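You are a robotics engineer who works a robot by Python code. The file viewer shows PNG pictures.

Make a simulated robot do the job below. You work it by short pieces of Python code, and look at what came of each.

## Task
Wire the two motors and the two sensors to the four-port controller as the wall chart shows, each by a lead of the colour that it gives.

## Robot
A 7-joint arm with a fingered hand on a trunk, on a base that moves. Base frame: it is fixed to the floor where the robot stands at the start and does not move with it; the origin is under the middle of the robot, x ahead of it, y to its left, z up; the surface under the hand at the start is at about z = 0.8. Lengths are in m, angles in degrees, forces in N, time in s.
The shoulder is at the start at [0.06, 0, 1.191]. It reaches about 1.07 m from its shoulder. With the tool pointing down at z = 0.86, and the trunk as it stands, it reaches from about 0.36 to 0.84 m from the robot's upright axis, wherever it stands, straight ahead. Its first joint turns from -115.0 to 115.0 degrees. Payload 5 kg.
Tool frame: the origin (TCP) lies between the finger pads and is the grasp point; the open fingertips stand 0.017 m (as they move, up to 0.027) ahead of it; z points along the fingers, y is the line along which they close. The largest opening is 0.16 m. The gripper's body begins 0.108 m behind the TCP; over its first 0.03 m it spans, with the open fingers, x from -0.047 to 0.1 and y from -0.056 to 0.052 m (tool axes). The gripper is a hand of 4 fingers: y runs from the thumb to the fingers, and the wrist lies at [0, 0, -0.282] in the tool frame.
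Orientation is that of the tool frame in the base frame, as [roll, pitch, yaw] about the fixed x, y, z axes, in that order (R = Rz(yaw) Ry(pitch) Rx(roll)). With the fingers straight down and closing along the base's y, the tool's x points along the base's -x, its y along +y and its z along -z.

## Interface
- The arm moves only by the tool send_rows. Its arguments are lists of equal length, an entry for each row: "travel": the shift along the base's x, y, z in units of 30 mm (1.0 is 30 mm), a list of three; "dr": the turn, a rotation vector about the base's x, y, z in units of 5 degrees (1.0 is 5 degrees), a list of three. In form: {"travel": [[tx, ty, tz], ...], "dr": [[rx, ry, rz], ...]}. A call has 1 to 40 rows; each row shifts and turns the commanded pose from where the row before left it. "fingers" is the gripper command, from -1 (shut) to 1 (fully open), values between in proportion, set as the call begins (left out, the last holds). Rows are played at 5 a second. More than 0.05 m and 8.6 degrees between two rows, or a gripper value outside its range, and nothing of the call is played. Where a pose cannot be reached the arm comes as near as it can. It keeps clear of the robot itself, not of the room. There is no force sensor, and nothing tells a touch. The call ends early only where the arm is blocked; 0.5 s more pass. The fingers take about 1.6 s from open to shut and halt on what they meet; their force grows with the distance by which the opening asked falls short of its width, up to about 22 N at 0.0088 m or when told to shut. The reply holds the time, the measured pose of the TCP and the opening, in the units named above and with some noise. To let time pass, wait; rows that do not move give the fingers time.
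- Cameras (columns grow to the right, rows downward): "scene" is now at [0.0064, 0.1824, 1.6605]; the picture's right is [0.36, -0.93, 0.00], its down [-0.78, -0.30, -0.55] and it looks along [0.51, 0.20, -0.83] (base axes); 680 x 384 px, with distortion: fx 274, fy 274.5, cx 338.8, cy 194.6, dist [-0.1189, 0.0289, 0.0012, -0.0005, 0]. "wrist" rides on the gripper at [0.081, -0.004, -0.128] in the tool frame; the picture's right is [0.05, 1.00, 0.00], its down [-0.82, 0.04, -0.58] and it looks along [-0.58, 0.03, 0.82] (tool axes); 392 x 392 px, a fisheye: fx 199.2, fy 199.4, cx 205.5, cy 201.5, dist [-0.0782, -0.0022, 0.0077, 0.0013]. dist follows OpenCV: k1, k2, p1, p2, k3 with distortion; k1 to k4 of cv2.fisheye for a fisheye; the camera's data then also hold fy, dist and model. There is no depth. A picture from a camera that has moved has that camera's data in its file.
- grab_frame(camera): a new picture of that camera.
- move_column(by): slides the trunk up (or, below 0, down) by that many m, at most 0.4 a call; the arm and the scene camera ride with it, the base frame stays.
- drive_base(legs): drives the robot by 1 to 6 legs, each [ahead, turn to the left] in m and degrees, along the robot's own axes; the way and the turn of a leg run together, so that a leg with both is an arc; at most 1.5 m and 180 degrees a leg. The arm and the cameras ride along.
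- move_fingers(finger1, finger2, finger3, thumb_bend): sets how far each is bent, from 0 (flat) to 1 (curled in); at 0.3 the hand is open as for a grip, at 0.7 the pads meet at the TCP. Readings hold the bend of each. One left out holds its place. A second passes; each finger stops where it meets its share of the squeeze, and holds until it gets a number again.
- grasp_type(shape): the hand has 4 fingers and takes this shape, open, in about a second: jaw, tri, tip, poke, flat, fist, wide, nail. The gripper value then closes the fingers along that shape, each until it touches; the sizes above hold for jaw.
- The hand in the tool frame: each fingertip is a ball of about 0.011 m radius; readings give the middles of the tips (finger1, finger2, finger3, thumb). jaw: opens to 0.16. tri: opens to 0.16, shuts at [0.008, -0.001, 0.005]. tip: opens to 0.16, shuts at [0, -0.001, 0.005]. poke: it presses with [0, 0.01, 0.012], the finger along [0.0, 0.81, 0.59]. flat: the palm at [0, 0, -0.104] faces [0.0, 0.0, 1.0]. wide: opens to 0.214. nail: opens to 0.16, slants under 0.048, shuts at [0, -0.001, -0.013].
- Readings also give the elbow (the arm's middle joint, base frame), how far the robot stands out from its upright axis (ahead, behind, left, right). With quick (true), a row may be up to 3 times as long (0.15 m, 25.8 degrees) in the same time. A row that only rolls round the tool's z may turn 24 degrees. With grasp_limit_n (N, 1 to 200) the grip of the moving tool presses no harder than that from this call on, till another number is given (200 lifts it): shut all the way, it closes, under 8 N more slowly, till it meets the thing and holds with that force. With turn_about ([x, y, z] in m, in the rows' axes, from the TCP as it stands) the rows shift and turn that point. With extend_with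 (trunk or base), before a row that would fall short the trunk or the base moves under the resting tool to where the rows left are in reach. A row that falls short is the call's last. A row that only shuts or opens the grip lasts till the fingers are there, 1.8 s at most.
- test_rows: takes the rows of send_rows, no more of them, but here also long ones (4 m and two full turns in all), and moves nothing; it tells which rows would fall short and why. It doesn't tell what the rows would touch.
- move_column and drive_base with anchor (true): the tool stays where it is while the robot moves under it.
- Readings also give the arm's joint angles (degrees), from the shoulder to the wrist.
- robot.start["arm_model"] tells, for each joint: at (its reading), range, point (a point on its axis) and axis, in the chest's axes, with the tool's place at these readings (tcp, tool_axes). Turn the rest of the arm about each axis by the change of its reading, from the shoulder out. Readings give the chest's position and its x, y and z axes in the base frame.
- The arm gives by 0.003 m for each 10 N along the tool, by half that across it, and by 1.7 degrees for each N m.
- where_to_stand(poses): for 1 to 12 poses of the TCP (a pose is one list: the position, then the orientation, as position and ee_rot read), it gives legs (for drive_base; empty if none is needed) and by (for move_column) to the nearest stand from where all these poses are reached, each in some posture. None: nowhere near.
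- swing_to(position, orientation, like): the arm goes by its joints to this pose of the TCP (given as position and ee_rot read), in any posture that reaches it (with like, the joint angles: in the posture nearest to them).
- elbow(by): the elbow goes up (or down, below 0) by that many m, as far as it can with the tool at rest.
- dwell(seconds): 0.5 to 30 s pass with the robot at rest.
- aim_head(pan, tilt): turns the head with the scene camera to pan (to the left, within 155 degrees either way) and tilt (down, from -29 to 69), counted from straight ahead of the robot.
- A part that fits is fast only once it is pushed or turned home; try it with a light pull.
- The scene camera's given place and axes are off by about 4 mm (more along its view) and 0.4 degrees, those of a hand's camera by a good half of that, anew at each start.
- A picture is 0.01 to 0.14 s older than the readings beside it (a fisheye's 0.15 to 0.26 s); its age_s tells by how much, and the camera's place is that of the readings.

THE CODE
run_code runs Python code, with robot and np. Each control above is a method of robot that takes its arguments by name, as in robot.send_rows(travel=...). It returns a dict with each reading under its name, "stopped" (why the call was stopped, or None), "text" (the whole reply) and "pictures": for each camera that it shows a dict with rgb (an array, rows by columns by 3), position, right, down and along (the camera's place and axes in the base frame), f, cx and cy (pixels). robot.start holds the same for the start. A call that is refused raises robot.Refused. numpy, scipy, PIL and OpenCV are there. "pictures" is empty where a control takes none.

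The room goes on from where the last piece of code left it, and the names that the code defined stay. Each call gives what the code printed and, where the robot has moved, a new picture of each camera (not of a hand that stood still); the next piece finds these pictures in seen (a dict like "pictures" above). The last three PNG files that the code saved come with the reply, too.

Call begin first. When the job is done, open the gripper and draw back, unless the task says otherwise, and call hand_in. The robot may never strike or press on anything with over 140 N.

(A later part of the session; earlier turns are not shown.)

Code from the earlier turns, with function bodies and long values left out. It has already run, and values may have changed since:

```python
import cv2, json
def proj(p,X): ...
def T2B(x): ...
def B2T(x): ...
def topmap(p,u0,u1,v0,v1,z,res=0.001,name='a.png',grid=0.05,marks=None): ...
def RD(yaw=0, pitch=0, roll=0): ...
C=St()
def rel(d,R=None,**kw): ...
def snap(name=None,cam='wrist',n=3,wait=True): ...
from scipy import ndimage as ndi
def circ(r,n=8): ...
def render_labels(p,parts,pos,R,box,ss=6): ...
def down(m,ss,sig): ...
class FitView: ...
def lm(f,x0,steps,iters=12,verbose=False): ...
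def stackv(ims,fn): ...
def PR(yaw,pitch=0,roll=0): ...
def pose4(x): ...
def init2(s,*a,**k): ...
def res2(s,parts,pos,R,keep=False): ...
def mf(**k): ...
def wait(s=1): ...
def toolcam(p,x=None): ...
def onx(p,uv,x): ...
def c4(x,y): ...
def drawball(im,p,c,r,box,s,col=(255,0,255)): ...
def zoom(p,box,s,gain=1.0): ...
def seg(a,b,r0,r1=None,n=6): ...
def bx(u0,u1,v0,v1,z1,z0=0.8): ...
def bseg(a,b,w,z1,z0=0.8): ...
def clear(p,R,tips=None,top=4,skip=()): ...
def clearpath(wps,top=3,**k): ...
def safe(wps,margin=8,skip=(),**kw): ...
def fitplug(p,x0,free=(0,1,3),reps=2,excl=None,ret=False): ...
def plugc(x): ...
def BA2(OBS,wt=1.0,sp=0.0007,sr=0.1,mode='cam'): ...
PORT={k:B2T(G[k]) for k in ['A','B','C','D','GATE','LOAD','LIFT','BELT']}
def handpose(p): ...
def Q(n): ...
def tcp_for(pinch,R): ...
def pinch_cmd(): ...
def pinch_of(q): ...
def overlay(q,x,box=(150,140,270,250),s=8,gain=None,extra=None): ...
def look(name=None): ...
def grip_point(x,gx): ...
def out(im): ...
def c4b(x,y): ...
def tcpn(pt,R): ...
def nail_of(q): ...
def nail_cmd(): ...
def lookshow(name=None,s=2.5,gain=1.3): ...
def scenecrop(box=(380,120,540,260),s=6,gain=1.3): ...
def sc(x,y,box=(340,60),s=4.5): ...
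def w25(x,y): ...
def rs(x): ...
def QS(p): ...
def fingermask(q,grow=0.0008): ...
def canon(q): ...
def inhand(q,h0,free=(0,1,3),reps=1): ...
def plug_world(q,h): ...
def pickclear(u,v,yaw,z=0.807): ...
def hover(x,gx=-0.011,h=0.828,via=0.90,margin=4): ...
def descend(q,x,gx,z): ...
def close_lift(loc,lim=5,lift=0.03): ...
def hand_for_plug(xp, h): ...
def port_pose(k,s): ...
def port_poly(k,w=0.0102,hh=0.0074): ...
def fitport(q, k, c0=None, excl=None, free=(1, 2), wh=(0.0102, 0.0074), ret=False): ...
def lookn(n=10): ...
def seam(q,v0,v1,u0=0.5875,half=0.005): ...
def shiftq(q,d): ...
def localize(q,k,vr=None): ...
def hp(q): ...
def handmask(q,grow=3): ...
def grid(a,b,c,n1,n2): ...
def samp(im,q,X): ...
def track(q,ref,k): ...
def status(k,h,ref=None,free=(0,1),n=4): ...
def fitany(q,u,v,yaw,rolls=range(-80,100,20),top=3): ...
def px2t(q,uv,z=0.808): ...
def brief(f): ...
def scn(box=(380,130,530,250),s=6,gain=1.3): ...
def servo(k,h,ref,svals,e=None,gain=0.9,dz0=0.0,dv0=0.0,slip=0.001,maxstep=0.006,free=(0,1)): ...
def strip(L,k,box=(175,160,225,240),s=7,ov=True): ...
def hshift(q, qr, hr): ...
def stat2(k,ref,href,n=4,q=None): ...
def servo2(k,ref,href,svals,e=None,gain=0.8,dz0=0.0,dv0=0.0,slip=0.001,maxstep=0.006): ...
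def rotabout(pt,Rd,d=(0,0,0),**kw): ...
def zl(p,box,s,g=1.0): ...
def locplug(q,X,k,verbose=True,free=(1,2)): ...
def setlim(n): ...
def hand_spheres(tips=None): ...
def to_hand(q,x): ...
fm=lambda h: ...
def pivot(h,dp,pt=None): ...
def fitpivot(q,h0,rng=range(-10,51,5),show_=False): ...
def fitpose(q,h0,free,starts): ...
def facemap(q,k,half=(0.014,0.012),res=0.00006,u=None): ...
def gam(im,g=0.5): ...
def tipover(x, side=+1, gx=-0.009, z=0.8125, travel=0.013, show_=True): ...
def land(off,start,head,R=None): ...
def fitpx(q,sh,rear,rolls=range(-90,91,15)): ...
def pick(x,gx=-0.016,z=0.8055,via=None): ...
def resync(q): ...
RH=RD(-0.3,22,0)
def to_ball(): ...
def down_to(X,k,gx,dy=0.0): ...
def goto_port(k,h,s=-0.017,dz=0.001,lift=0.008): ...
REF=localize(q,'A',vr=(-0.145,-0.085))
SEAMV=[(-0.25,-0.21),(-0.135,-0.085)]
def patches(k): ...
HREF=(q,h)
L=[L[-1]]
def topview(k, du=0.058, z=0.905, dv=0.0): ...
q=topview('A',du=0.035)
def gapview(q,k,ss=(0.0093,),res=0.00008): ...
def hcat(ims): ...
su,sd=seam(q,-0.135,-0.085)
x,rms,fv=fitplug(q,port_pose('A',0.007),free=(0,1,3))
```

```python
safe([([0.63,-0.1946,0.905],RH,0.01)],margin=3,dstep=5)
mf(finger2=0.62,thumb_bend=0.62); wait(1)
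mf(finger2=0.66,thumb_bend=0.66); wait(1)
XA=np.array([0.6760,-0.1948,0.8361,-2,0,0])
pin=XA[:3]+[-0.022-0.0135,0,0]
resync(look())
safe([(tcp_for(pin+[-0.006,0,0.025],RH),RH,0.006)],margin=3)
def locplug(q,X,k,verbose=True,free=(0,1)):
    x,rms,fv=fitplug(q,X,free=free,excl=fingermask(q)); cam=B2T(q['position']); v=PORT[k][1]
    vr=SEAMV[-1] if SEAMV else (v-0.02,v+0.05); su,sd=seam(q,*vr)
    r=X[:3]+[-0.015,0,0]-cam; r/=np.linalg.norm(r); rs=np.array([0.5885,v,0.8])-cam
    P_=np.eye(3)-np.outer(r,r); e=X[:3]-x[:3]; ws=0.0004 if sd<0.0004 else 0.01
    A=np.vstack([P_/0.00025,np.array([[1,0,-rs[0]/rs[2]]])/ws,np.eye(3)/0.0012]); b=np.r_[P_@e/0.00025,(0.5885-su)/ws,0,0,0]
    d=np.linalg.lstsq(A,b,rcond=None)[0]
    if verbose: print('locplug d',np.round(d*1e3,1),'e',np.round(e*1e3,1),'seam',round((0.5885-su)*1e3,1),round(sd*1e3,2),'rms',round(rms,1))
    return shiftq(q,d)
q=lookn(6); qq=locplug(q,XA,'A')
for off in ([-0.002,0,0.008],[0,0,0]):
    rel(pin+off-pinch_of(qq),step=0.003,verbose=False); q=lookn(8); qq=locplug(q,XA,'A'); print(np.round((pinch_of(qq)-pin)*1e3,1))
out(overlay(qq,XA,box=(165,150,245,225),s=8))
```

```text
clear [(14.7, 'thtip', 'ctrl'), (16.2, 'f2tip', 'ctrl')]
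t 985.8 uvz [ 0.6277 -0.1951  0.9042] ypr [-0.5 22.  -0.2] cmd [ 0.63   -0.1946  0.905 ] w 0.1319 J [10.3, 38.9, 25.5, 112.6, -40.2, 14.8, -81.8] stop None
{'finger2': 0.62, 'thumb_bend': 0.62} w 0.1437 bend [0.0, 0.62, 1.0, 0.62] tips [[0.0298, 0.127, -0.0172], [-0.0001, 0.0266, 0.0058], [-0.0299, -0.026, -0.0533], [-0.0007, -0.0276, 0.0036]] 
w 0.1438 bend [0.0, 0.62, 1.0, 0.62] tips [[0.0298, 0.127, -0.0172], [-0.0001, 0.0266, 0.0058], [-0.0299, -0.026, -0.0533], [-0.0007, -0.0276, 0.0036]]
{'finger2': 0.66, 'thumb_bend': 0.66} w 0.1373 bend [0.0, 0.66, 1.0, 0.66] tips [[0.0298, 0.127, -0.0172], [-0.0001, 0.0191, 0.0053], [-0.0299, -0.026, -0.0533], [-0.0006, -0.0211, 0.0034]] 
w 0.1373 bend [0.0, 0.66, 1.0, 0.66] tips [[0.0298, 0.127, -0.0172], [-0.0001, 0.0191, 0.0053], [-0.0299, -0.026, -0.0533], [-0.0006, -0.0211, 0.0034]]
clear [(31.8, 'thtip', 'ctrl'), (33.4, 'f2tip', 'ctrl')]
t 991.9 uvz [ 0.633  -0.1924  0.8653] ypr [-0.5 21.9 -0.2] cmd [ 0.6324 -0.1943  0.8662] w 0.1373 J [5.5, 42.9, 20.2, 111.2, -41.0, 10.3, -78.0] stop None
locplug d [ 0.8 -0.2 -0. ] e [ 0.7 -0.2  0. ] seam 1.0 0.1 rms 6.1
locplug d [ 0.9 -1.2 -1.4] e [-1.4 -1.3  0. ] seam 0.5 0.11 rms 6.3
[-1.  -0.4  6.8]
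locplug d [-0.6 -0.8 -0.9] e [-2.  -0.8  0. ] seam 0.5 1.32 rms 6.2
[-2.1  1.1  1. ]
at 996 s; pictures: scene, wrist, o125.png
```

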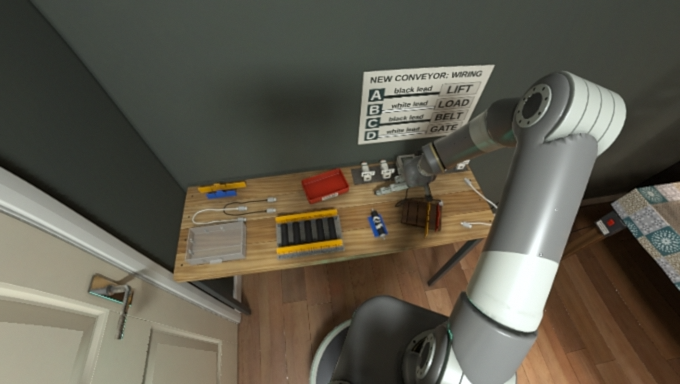

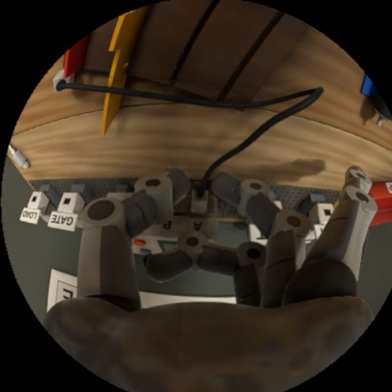

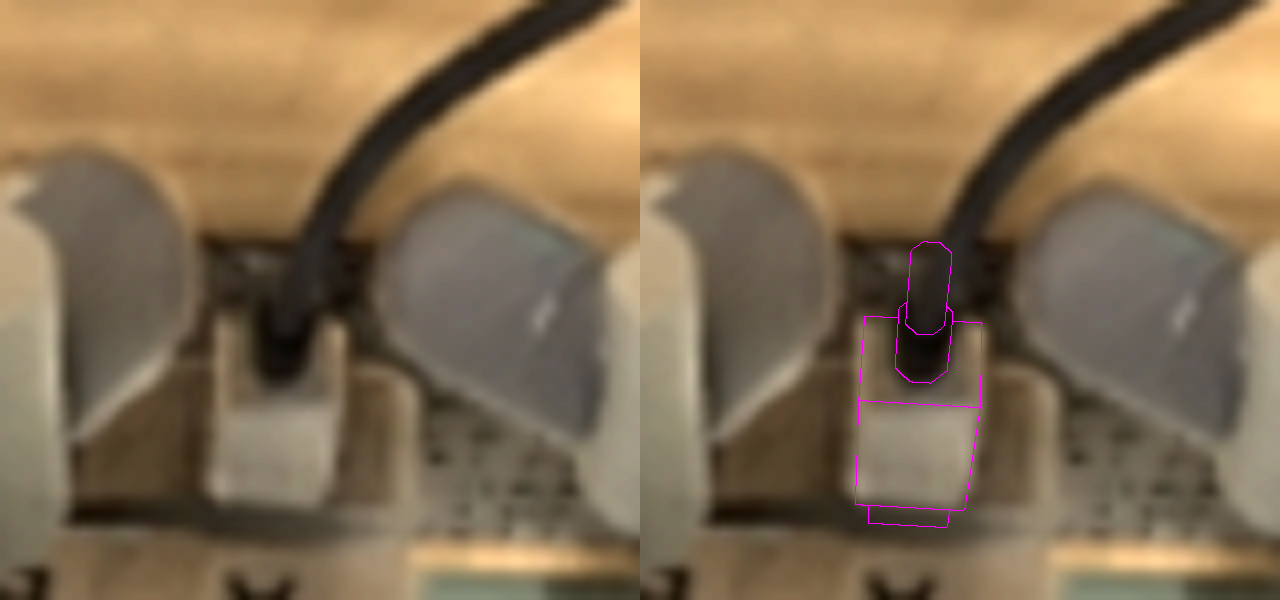

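```python
SEAMV=[(-0.135,-0.085),(-0.25,-0.21)]
rel([0.004,-0.0008,-0.0008],step=0.002,verbose=False)
mf(finger2=0.692,thumb_bend=0.692); wait(0.5)
q=lookn(6); REF=locplug(q,XA,'A'); resync(REF); L=[]
def pushlog(k,X,ref):
    q=lookn(4); q,d,tr,ns=track(q,ref,k); p=pinch_of(q)
    print('behind face %.1f dv %.1f dz %.1f'%tuple((p-PORT[k])*[-1e3,1e3,1e3]),'lag',np.round((q['hand'][0]-B2T(C.p))*1e3,1),'tips',C.last['fingertips'][1::2],round(tr,1)); return q
L.append(pushlog('A',XA,REF))
for i in range(8):
    rel([0.0015,0,0],verbose=False); L.append(pushlog('A',XA,REF))
    if L[-1]['hand'][0][0]-B2T(C.p)[0]<-0.0068: break
out(hcat([zl(k,(178,168,228,228),6) for k in L[-6:]]))
```

```text
{'finger2': 0.692, 'thumb_bend': 0.692} w 0.1309 bend [0.0, 0.69, 1.0, 0.69] tips [[0.0298, 0.127, -0.0172], [0.0003, 0.0127, 0.0063], [-0.0299, -0.026, -0.0533], [-0.0001, -0.0146, 0.0044]] 
w 0.1308 bend [0.0, 0.69, 1.0, 0.69] tips [[0.0298, 0.127, -0.0172], [0.0003, 0.0127, 0.0063], [-0.0299, -0.026, -0.0533], [-0.0001, -0.0146, 0.0044]]
locplug d [-0.7 -0.3 -1. ] e [-2.2 -0.3  0. ] seam -1.2 0.09 rms 5.9
behind face 35.6 dv 1.4 dz 0.4 lag [-0. -0.  0.] tips [[0.0003, 0.0127, 0.0063], [-0.0001, -0.0146, 0.0044]] 0.7
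behind face 33.7 dv 1.4 dz 0.5 lag [ 0.4 -0.   0.1] tips [[0.0003, 0.0127, 0.0063], [-0.0001, -0.0146, 0.0044]] 4.7
behind face 32.7 dv 1.5 dz 0.6 lag [-0.1  0.1  0.2] tips [[0.0003, 0.0127, 0.0063], [-0.0001, -0.0146, 0.0044]] 5.9
behind face 31.9 dv 1.8 dz 1.4 lag [-0.8  0.4  1.1] tips [[0.0005, 0.0128, 0.0059], [-0.0001, -0.0146, 0.0044]] 8.7
behind face 31.1 dv 0.2 dz 0.8 lag [-1.4 -1.2  0.4] tips [[-0.0001, 0.0129, 0.0062], [0.0003, -0.0143, 0.0042]] 10.6
behind face 29.7 dv 0.4 dz 0.5 lag [-1.6 -1.   0.1] tips [[0.0001, 0.0143, 0.0063], [-0.0001, -0.0154, 0.0046]] 11.2
behind face 29.8 dv 0.2 dz 0.5 lag [-3.1 -1.2  0.1] tips [[-0.0005, 0.0134, 0.0085], [-0.0001, -0.0134, 0.005]] 11.2
behind face 25.6 dv 0.0 dz -1.2 lag [-0.5 -1.4 -1.6] tips [[-0.0002, 0.0158, 0.007], [-0.0002, -0.0183, 0.0027]] 10.6
behind face 25.2 dv -1.3 dz 1.8 lag [-1.5 -2.7  1.4] tips [[-0.0003, 0.0178, 0.0081], [-0.0007, -0.0136, 0.0062]] 12.1
at 1008 s; pictures: scene, wrist, o126.png
```

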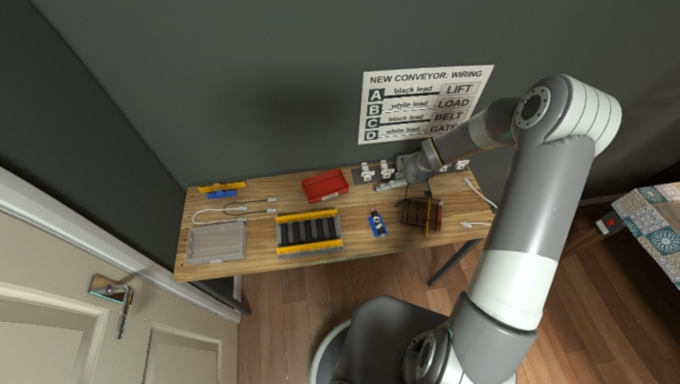

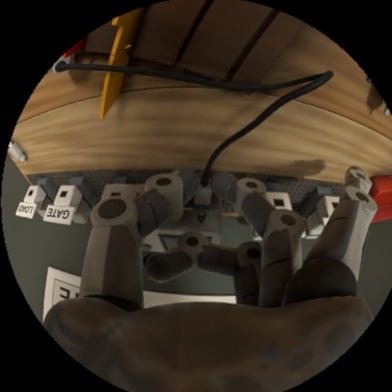

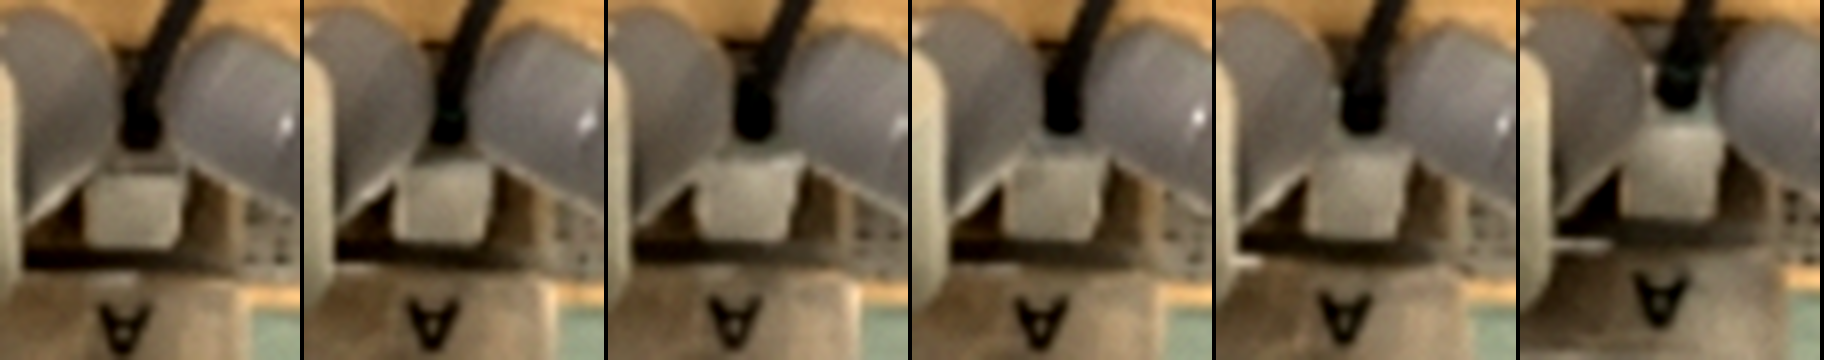

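```python
rel([-0.003,0.001,-0.001],verbose=False)
mf(finger2=0.65,thumb_bend=0.65)
if abs(C.last['bend'][3]-0.65)>0.012 or abs(C.last['bend'][1]-0.65)>0.012: mf(finger2=0.65,thumb_bend=0.65)
q=lookn(6); qq=locplug(q,XA,'A'); pin=XA[:3]+[-0.016,0,0]
for i in range(2):
    rel(pin-pinch_of(qq),step=0.003,verbose=False); q=lookn(6); qq=locplug(q,XA,'A'); print(np.round((pinch_of(qq)-pin)*1e3,1))
setlim(8); mf(finger2=0.72,thumb_bend=0.676)
q=lookn(6); REF=locplug(q,XA,'A'); resync(REF); L=[pushlog('A',XA,REF)]
for i in range(5):
    rel([-0.0014,0,0],verbose=False); L.append(pushlog('A',XA,REF))
out(hcat([zl(k,(178,160,228,228),6) for k in L[-6:]]))
```

```text
{'finger2': 0.65, 'thumb_bend': 0.65} w 0.1398 bend [0.0, 0.65, 1.0, 0.65] tips [[0.0298, 0.127, -0.0172], [-0.0002, 0.0194, 0.0071], [-0.0299, -0.026, -0.0533], [-0.0006, -0.0237, 0.0052]] 
locplug d [ 0.6 -0.9 -0.6] e [-0.3 -0.9  0. ] seam 0.5 0.05 rms 4.6
locplug d [ 0.1 -0.5 -1.1] e [-1.5 -0.5  0. ] seam -0.2 0.07 rms 6.4
[ 0.6  0.1 -0.1]
locplug d [ 0.1  0.7 -1.5] e [-2.1  0.7  0. ] seam -0.3 0.08 rms 5.5
[-0.9  0.2 -0.2]
lim 8 [0.0, 0.65, 1.0, 0.65] [[0.0298, 0.127, -0.0172], [-0.0001, 0.021, 0.0078], [-0.0299, -0.026, -0.0533], [-0.0006, -0.0237, 0.0052]]
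{'finger2': 0.72, 'thumb_bend': 0.676} w 0.1353 bend [0.0, 0.68, 1.0, 0.67] tips [[0.0298, 0.127, -0.0172], [0.0005, 0.0153, 0.0055], [-0.0299, -0.026, -0.0533], [0.0002, -0.0189, 0.0056]] 
locplug d [ 0.1  1.3 -1.3] e [-1.8  1.4  0. ] seam -0.3 0.09 rms 6.4
behind face 19.6 dv 0.7 dz 0.2 lag [ 0.   0.1 -0. ] tips [[0.0005, 0.0153, 0.0055], [-0.0001, -0.0181, 0.0038]] 1.1
behind face 20.4 dv 0.7 dz 0.1 lag [ 0.6  0.1 -0.1] tips [[0.0005, 0.0153, 0.0055], [-0.0001, -0.0181, 0.0038]] 5.1
behind face 22.2 dv 0.4 dz -0.1 lag [ 0.2 -0.2 -0.4] tips [[0.0005, 0.0153, 0.0055], [-0.0001, -0.0181, 0.0038]] 8.0
behind face 24.0 dv 0.6 dz -0.4 lag [-0.1  0.  -0.7] tips [[0.0005, 0.0153, 0.0055], [-0.0001, -0.0181, 0.0038]] 9.3
behind face 25.7 dv -0.1 dz 0.1 lag [-0.4 -0.7 -0.1] tips [[0.0006, 0.0145, 0.0058], [-0.0001, -0.0193, 0.0045]] 7.4
behind face 27.5 dv 0.4 dz 0.2 lag [-0.8 -0.1 -0. ] tips [[0.0006, 0.0145, 0.0058], [-0.0006, -0.017, 0.0038]] 10.5
at 1022 s; pictures: scene, wrist, o127.png
```

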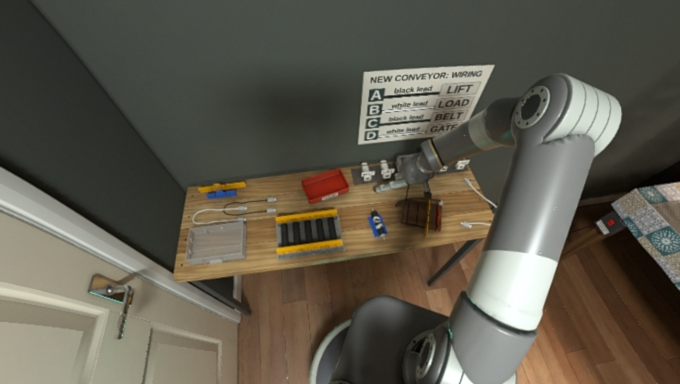

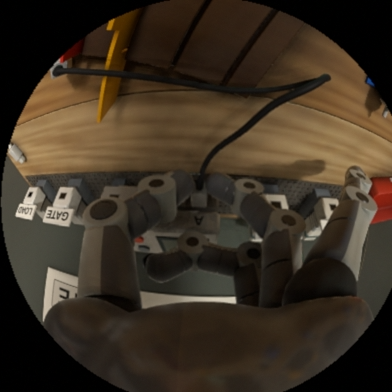

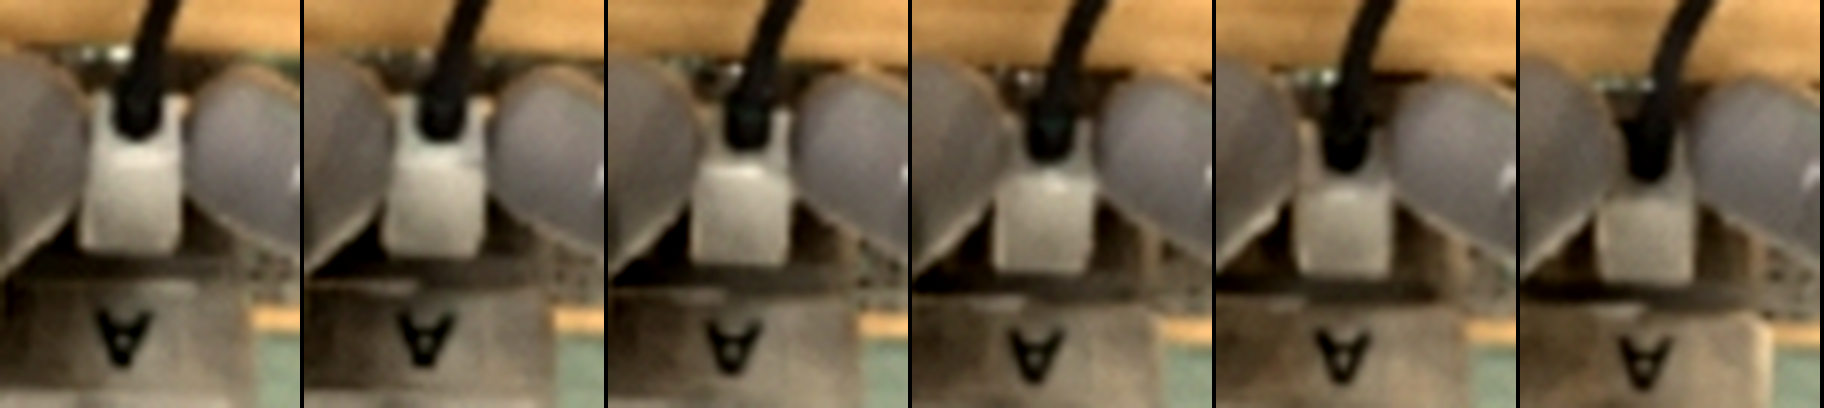

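```python
def mfo(a,b):
    mf(finger2=a,thumb_bend=b)
    if abs(C.last['bend'][3]-b)>0.015 or abs(C.last['bend'][1]-a)>0.015: mf(finger2=a,thumb_bend=b)
mfo(0.65,0.65)
q=lookn(6); qq=locplug(q,XA,'A'); pin=XA[:3]+[-0.0165,-0.0005,0]
for i in range(2):
    rel(pin-pinch_of(qq),step=0.003,verbose=False); q=lookn(6); qq=locplug(q,XA,'A'); print(np.round((pinch_of(qq)-pin)*1e3,1))
setlim(200); mf(finger2=0.76,thumb_bend=0.68); wait(0.5)
q=lookn(6); REF=locplug(q,XA,'A'); resync(REF); L=[pushlog('A',XA,REF)]
for i in range(4):
    rel([-0.001,0,0],verbose=False); L.append(pushlog('A',XA,REF))
    if L[-1]['hand'][0][0]-B2T(C.p)[0]>0.0028: break
out(hcat([zl(k,(178,160,228,228),6) for k in L[-6:]]))
```

```text
{'finger2': 0.65, 'thumb_bend': 0.65} w 0.1389 bend [0.0, 0.65, 1.0, 0.65] tips [[0.0298, 0.127, -0.0172], [-0.0003, 0.0202, 0.0057], [-0.0299, -0.026, -0.0533], [0.0002, -0.0229, 0.0035]] 
locplug d [-0.2  0.8 -1.7] e [-2.8  0.8  0. ] seam -0.8 0.03 rms 4.8
locplug d [ 0.   0.7 -2.1] e [-2.9  0.8  0. ] seam -0.5 0.06 rms 6.0
[ 0.3  0.4 -0.6]
locplug d [-0.5  1.  -2.3] e [-3.7  1.   0. ] seam -1.1 0.07 rms 5.7
[-0.3  0.  -0.2]
lim 200 [0.0, 0.65, 1.0, 0.65] [[0.0298, 0.127, -0.0172], [-0.0005, 0.0213, 0.0061], [-0.0299, -0.026, -0.0533], [0.0002, -0.0229, 0.0035]]
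{'finger2': 0.76, 'thumb_bend': 0.68} w 0.1326 bend [0.0, 0.69, 1.0, 0.69] tips [[0.0298, 0.127, -0.0172], [0.0002, 0.0151, 0.0037], [-0.0299, -0.026, -0.0533], [0.0, -0.0162, 0.0052]] 
w 0.1322 bend [0.0, 0.69, 1.0, 0.68] tips [[0.0298, 0.127, -0.0172], [0.0002, 0.0151, 0.0037], [-0.0299, -0.026, -0.0533], [-0.0006, -0.0155, 0.0037]]
locplug d [-0.4  1.6 -2.4] e [-3.7  1.6  0. ] seam -1.1 0.08 rms 6.6
behind face 19.3 dv -0.3 dz -0.4 lag [-0.  -0.  -0.1] tips [[0.0002, 0.0151, 0.0037], [-0.0006, -0.0155, 0.0037]] 1.4
behind face 19.5 dv -0.7 dz -0.5 lag [ 0.8 -0.5 -0.1] tips [[0.0002, 0.0151, 0.0037], [-0.0006, -0.0155, 0.0037]] 3.3
behind face 19.5 dv -0.7 dz -0.6 lag [ 1.7 -0.5 -0.2] tips [[0.0002, 0.0151, 0.0037], [-0.0006, -0.0155, 0.0037]] 3.4
behind face 19.8 dv -0.5 dz -0.4 lag [ 2.5 -0.2 -0.1] tips [[0.0002, 0.0151, 0.0037], [-0.0006, -0.0155, 0.0037]] 6.4
behind face 19.9 dv -0.3 dz -0.4 lag [ 3.4  0.  -0.1] tips [[0.0002, 0.0151, 0.0037], [-0.0006, -0.0155, 0.0037]] 5.9
at 1033 s; pictures: scene, wrist, o128.png
```

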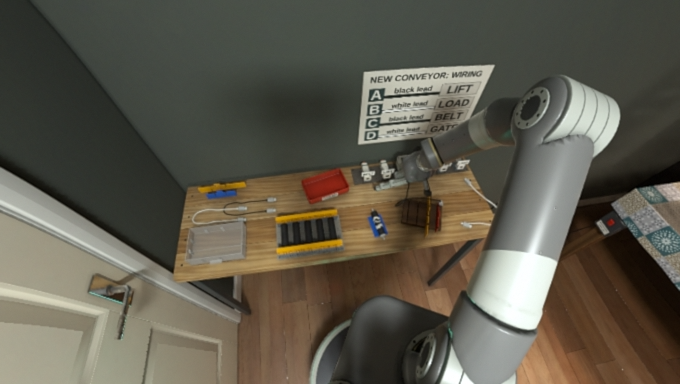

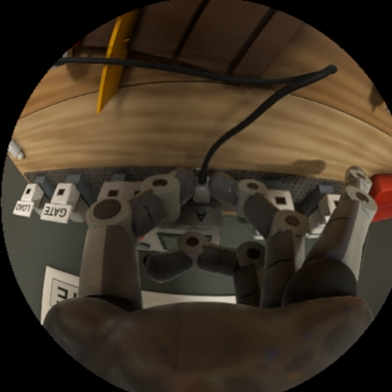

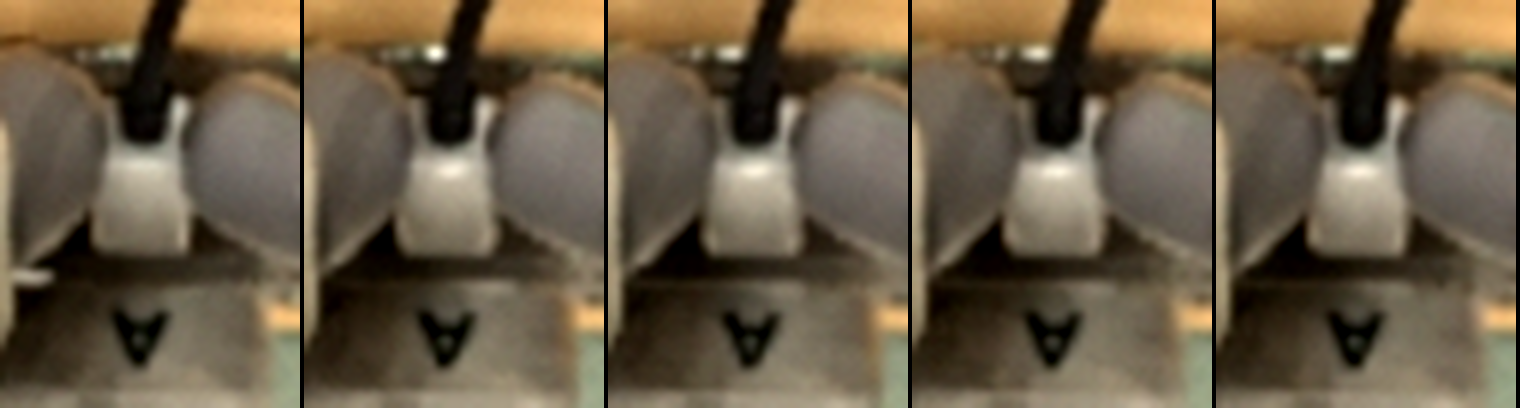

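```python
rel([0.004,0,0],step=0.002,verbose=False); L=[pushlog('A',XA,REF)]
for i in range(3):
    rel([0.0016,0,0],verbose=False); L.append(pushlog('A',XA,REF))
    if L[-1]['hand'][0][0]-B2T(C.p)[0]<-0.004: break
back=L[-1]['hand'][0][0]-B2T(C.p)[0]
rel([back,0,0],step=0.002,verbose=False)
mfo(0.63,0.63)
rel([-0.004,0,0.03],step=0.005,verbose=False); resync(look())
q=topview('A',du=0.03)
x,rms,fv=fitplug(q,port_pose('A',0.007),free=(0,1,3)); print('s',(x[0]+0.0093-PORT['A'][0])*1e3,x,rms,seam(q,-0.135,-0.085))
g1=gapview(q,'A',(0.0044,0.0064,0.0093))
safe([([0.60,-0.25,0.94],None,0.012),([0.53,-0.27,0.94],None,0.012)],margin=4)
qa=lookn(8)
out(hcat([g1,topmap(qa,0.44,0.70,-0.42,-0.04,0.82,0.0004,None)]))
```

```text
behind face 19.4 dv -0.4 dz -0.7 lag [-0.1 -0.1 -0.3] tips [[0.0002, 0.0151, 0.0037], [-0.0006, -0.0155, 0.0037]] 4.2
behind face 19.1 dv -0.6 dz -0.7 lag [-1.4 -0.4 -0.3] tips [[0.0002, 0.0151, 0.0037], [-0.0006, -0.0155, 0.0037]] 3.6
behind face 18.8 dv -0.8 dz -0.9 lag [-2.7 -0.6 -0.5] tips [[0.0002, 0.0151, 0.0037], [-0.0006, -0.0155, 0.0037]] 3.1
behind face 17.9 dv -0.6 dz -1.2 lag [-3.4 -0.3 -0.9] tips [[0.0002, 0.0151, 0.0037], [-0.0006, -0.0155, 0.0037]] 7.1
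{'finger2': 0.63, 'thumb_bend': 0.63} w 0.1429 bend [0.0, 0.63, 1.0, 0.62] tips [[0.0298, 0.127, -0.0172], [-0.0004, 0.0245, 0.0061], [-0.0299, -0.026, -0.0533], [-0.0003, -0.0273, 0.0038]] 
clear [(10.6, 'thtip', 'ctrl'), (11.6, 'f2tip', 'ctrl')]
t 1042.7 uvz [ 0.6958 -0.1942  0.9043] ypr [ 0.1 -0.3 -0.2] cmd [ 0.6966 -0.1946  0.905 ] w 0.1428 J [0.5, 55.3, 26.9, 75.9, -44.8, 64.8, -105.7] stop None
s 9.364512372915023 [ 0.6787 -0.1947  0.8361  1.0754  0.      0.    ] 7.498689943339939 (0.5889211437354386, 1.2104690733636947e-05)
clear [(17.1, 'f2tip', 'ctrl'), (18.4, 'thtip', 'ctrl')]
t 1047.1 uvz [ 0.5281 -0.2679  0.9408] ypr [-0.   0.  -0.2] cmd [ 0.53 -0.27  0.94] w 0.1428 J [19.9, 36.8, 29.7, 105.9, -39.0, 51.2, -110.1] stop None
at 1048 s; pictures: scene, wrist, o129.png
```

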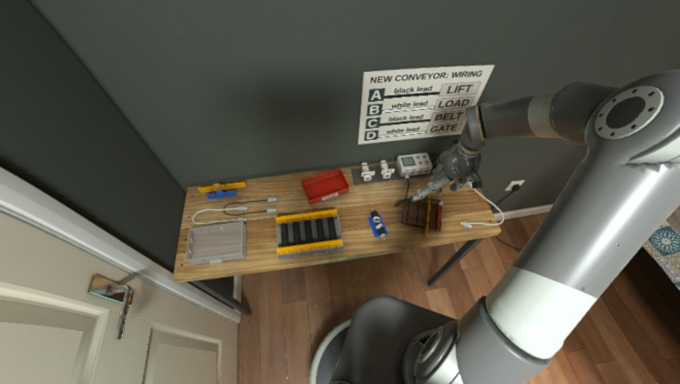

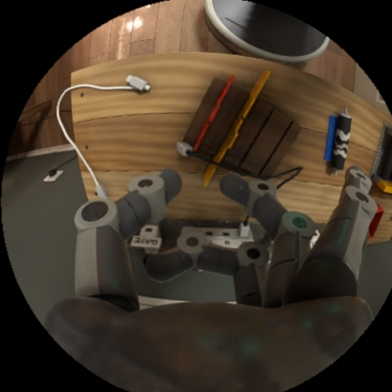

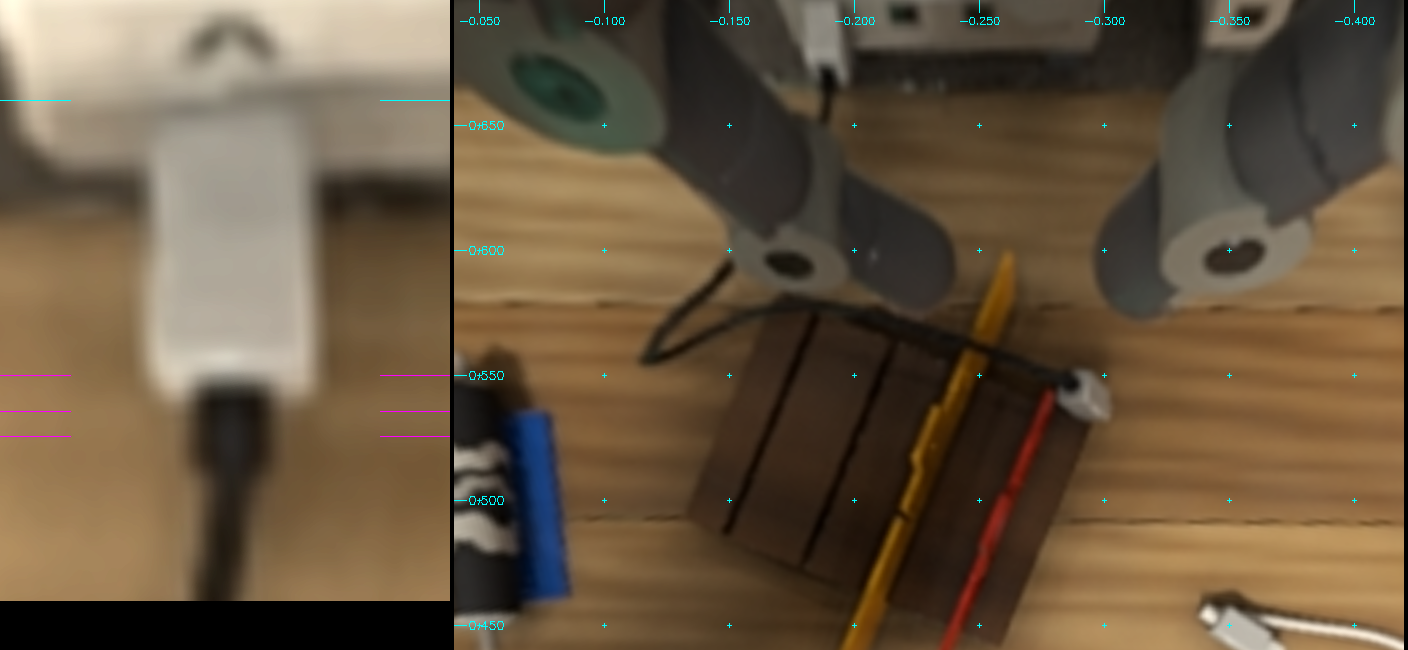

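```python
RC=RD(-105,0,20)
print(clear(tcp_for([0.566,-0.212,0.838],RC),RC,top=5))
safe([([0.55,-0.24,0.95],RD(-50,0,10),0.012),(tcp_for([0.545,-0.205,0.89],RC),RC,0.01)],margin=4,dstep=7)
q=lookn(8); resync(q)
out(hcat([topmap(k,0.50,0.63,-0.33,-0.12,0.840,0.00025,None,grid=0.02) for k in (qa,q)]))
```

```text
[(-2.0, 'thtip', 'rack'), (7.4, 'th', 'rack'), (9.7, 'th', 'ytab'), (14.0, 'thtip', 'table'), (14.4, 'th', 'yellow')]
clear [(30.2, 'thtip', 'ytab'), (33.6, 'th', 'ytab')]
t 1051.2 uvz [ 0.5437 -0.2041  0.8959] ypr [-105.     0.1   19.9] cmd [ 0.5436 -0.2046  0.8953] w 0.1428 J [-6.9, 30.2, 2.8, 125.7, 5.3, 4.9, -13.4] stop None
at 1052 s; pictures: scene, wrist, o130.png
```

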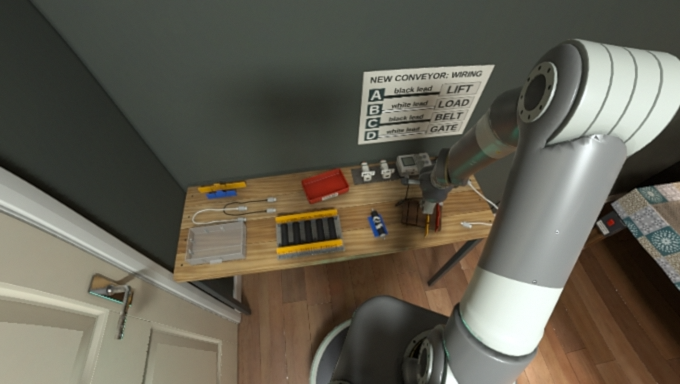

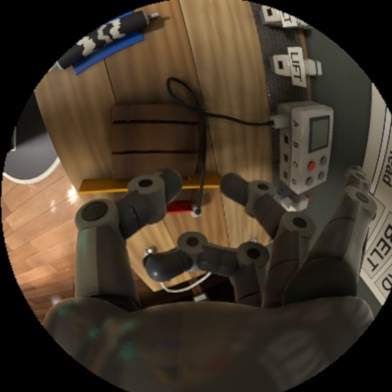

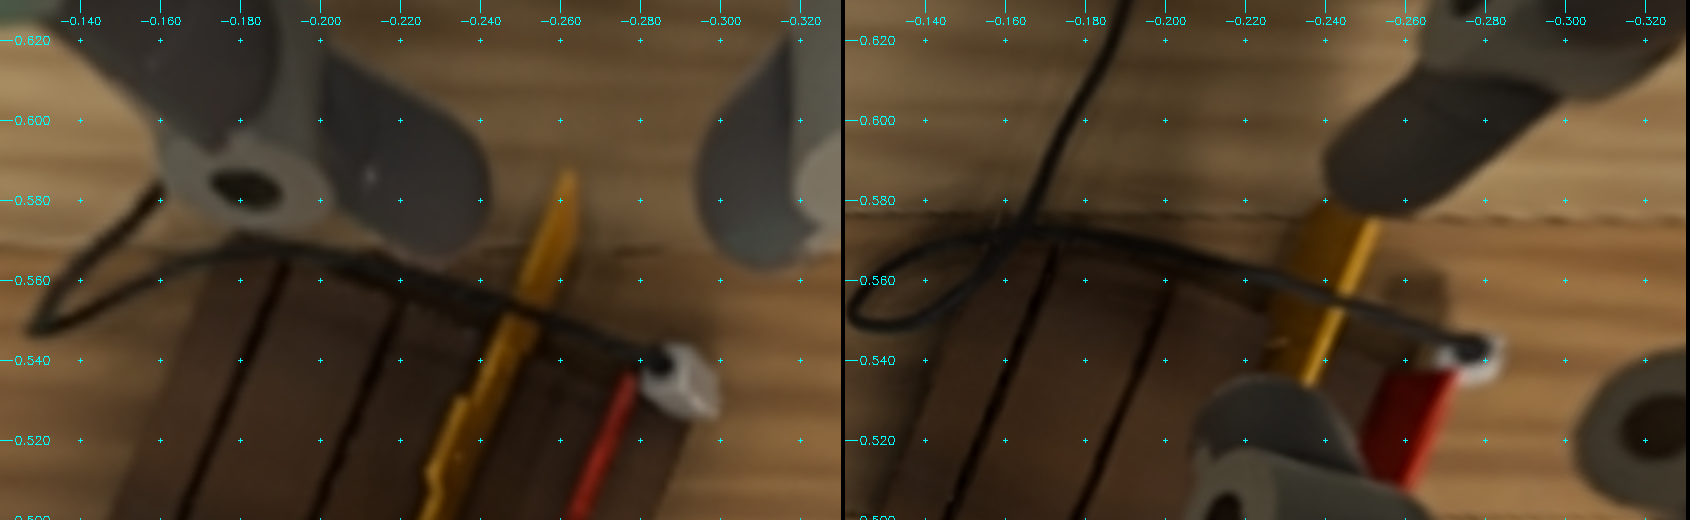

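```python
RC=RD(-285,0,12)
print(clear(tcp_for([0.562,-0.222,0.832],RC),RC,top=5))
safe([([0.545,-0.21,0.94],RD(-140,0,5),0.012),([0.56,-0.21,0.94],RD(-215,0,5),0.012),(tcp_for([0.57,-0.21,0.92],RC),RC,0.01),(tcp_for([0.572,-0.205,0.875],RC),RC,0.008)],margin=4,dstep=8)
qb=lookn(8); resync(qb); print(B2T(qb['position']))
def cable_z(qs_,v,u0,zs=np.arange(0.815,0.845,0.001),half=0.015):
    o=[]
    for z in zs:
        us=[]
        for k in qs_:
            uu=u0+np.arange(-half,half,0.0002); pr=0
            for dv in(-0.002,0,0.002):
                uv=proj(k,T2B(np.c_[uu+0.22*dv,np.full(len(uu),v+dv),np.full(len(uu),z)])).astype(np.float32)
                r_=k['rgb'].astype(np.float32); pr=pr+cv2.remap(r_[...,0]-0.7*r_[...,2],uv[None,:,0],uv[None,:,1],cv2.INTER_LINEAR)[0]
            us.append(uu[np.argmin(ndi.gaussian_filter1d(pr,6)[15:-15])+15])
        o.append((abs(us[0]-us[1]),z,np.mean(us)))
    return min(o)
for v in (-0.20,-0.21,-0.22,-0.23,-0.26,-0.27): print(v,np.round(cable_z((qa,qb),v,0.563+0.22*(v+0.22)),4))
out(hcat([topmap(k,0.50,0.63,-0.33,-0.12,0.832,0.00025,None,grid=0.02) for k in (qa,qb)]))
```

```text
[(5.9, 'f2tip', 'rack'), (6.5, 'f2', 'ytab'), (8.4, 'f2tip', 'ytab'), (9.1, 'f2', 'yellow'), (9.1, 'f2tip', 'yellow')]
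clear [(36.6, 'thtip', 'ytab'), (38.1, 'f2tip', 'ytab')]
t 1058.0 uvz [ 0.5719 -0.2037  0.8812] ypr [75.1 -0.2 11.9] cmd [ 0.5726 -0.2052  0.8805] w 0.1428 J [-46.1, 61.8, -51.8, 90.1, 25.3, 78.4, 123.1] stop None
[ 0.5791 -0.2865  1.0069]
-0.2 [0.0004 0.824  0.5718]
-0.21 [0.0014 0.826  0.5685]
-0.22 [0.0002 0.831  0.5647]
-0.23 [0.0002 0.832  0.5611]
-0.26 [0.0002 0.823  0.5555]
-0.27 [0.0002 0.83   0.5487]
at 1059 s; pictures: scene, wrist, o131.png
```

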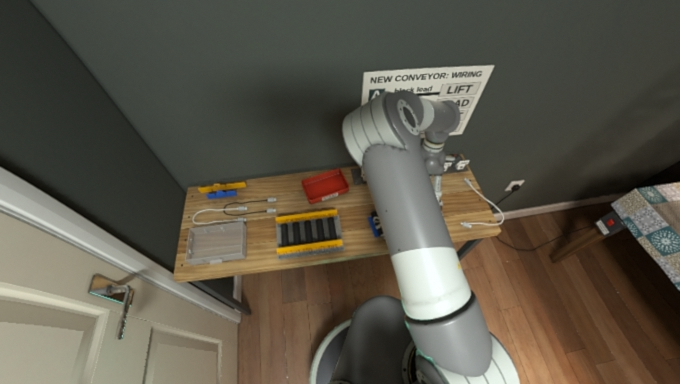

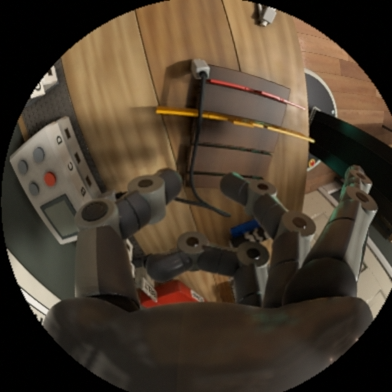

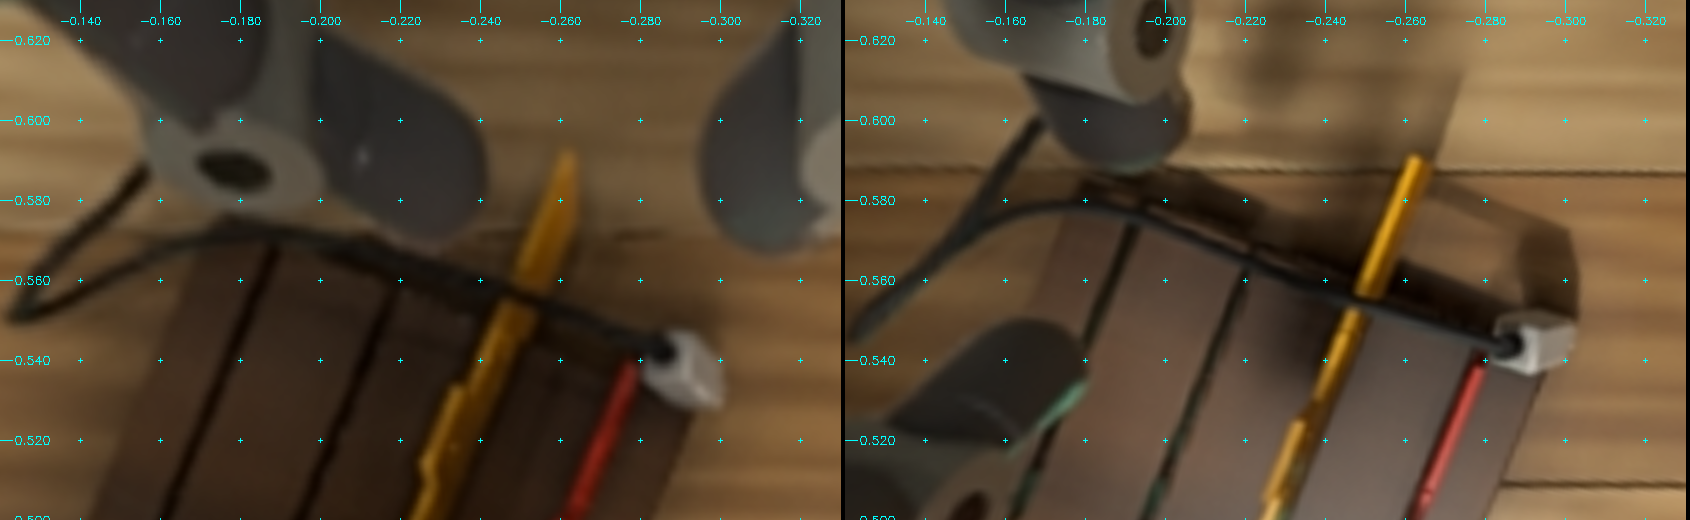

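```python
mfo(0.655,0.655); setlim(12)
pin=np.array([0.5632,-0.225,0.831])
safe([(tcp_for(pin+[0,0,0.012],RC),RC,0.006)],margin=3); q=look(); resync(q)
safe([(tcp_for(pin,RC),RC,0.004)],margin=2); q0=lookn(5); print((pinch_of(q0)-pin)*1e3)
mf(finger2=0.76,thumb_bend=0.70); q1=lookn(5)
rel([0.002,-0.004,0.02],step=0.005,verbose=False); q2=lookn(5); print(C.last['fingertips'][1::2])
out(hcat([zoom(k,(150,70,260,220),5,1.3) for k in(q0,q1,q2)]))
```

```text
{'finger2': 0.655, 'thumb_bend': 0.655} w 0.1382 bend [0.0, 0.65, 1.0, 0.65] tips [[0.0298, 0.127, -0.0172], [-0.0003, 0.0203, 0.0062], [-0.0299, -0.026, -0.0533], [-0.0003, -0.0215, 0.0041]] 
lim 12 [0.0, 0.65, 1.0, 0.65] [[0.0298, 0.127, -0.0172], [-0.0003, 0.0203, 0.0062], [-0.0299, -0.026, -0.0533], [-0.0003, -0.0215, 0.0041]]
clear [(6.0, 'f2', 'ytab'), (6.4, 'f2tip', 'ytab')]
t 1061.7 uvz [ 0.5631 -0.2244  0.8492] ypr [75.1 -0.2 11.9] cmd [ 0.5638 -0.2252  0.8485] w 0.1381 J [-43.1, 64.6, -50.2, 89.8, 28.1, 75.2, 121.4] stop None
clear [(3.9, 'f2', 'ytab'), (3.9, 'f2tip', 'rack')]
t 1063.3 uvz [ 0.5638 -0.2264  0.8351] ypr [75.1 -0.2 11.9] cmd [ 0.5638 -0.2252  0.8365] w 0.1381 J [-42.6, 65.9, -49.6, 89.4, 29.3, 74.2, 121.4] stop None
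[-0.3153 -2.228  -0.9651]
{'finger2': 0.76, 'thumb_bend': 0.7} w 0.1297 bend [0.0, 0.74, 1.0, 0.37] tips [[0.0298, 0.127, -0.0172], [-0.0002, 0.0037, 0.0001], [-0.0299, -0.026, -0.0533], [-0.0006, -0.0131, 0.0031]] 
[[0.0001, 0.0003, -0.0007], [0.0004, -0.0163, 0.0027]]
at 1068 s; pictures: scene, wrist, o132.png
```

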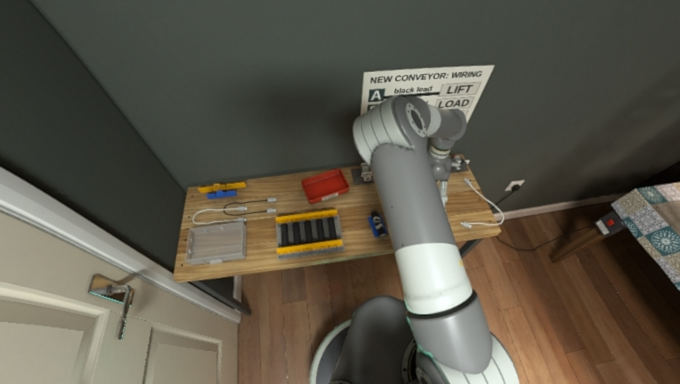

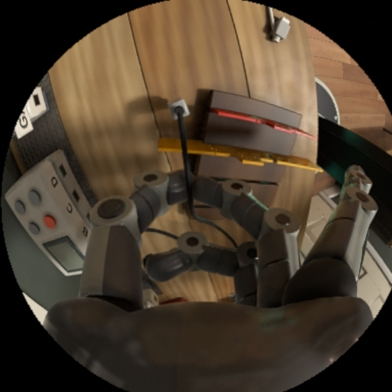

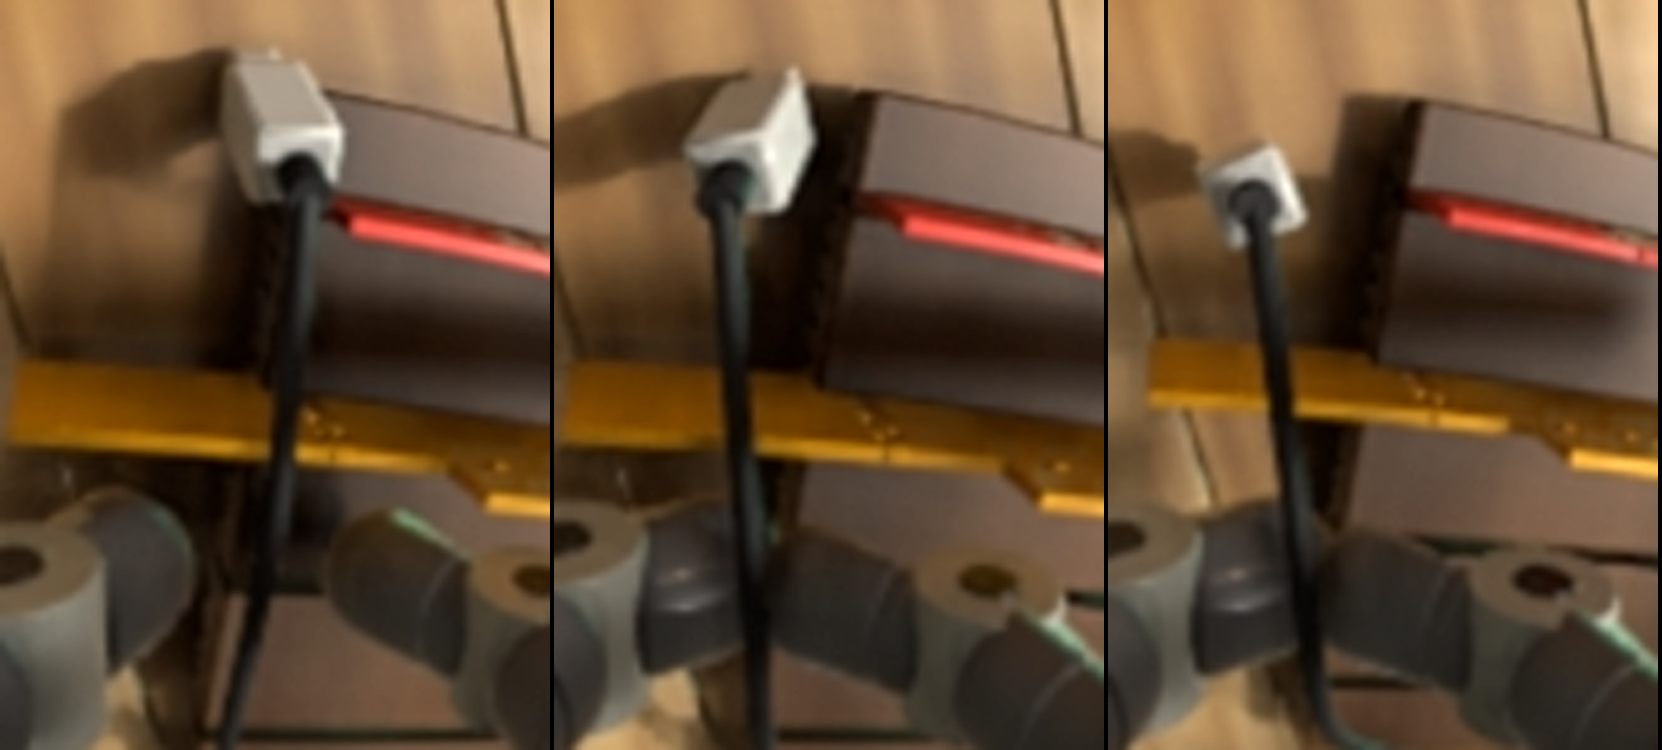

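```python
RC=RD(-300,0,5)
safe([(tcp_for([0.572,-0.235,0.895],RD(-285,0,10)),RD(-285,0,10),0.006),(tcp_for([0.565,-0.30,0.90],RC),RC,0.006)],margin=3); q1=look()
safe([(tcp_for([0.545,-0.36,0.885],RC),RC,0.006)],margin=3); q2=look(); ps=snap(cam='scene',wait=False)
out(hcat([zoom(k,(110,40,300,300),3,1.3) for k in(q1,q2)]))
```

```text
clear [(17.3, 'thtip', 'yellow'), (21.6, 'f2tip', 'yellow')]
t 1072.2 uvz [ 0.5666 -0.3009  0.9037] ypr [60.2  0.2  5. ] cmd [ 0.565  -0.3     0.9055] w 0.132 J [-38.1, 60.7, -55.4, 90.5, 31.7, 75.8, 126.2] stop None
clear [(60.3, 'f2tip', 'red'), (65.7, 'thtip', 'red')]
t 1075.5 uvz [ 0.5463 -0.3594  0.8884] ypr [60.3  0.2  5. ] cmd [ 0.545  -0.36    0.8905] w 0.132 J [-30.7, 62.9, -54.1, 87.2, 31.8, 75.6, 121.8] stop None
at 1076 s; pictures: scene, wrist, o133.png
```

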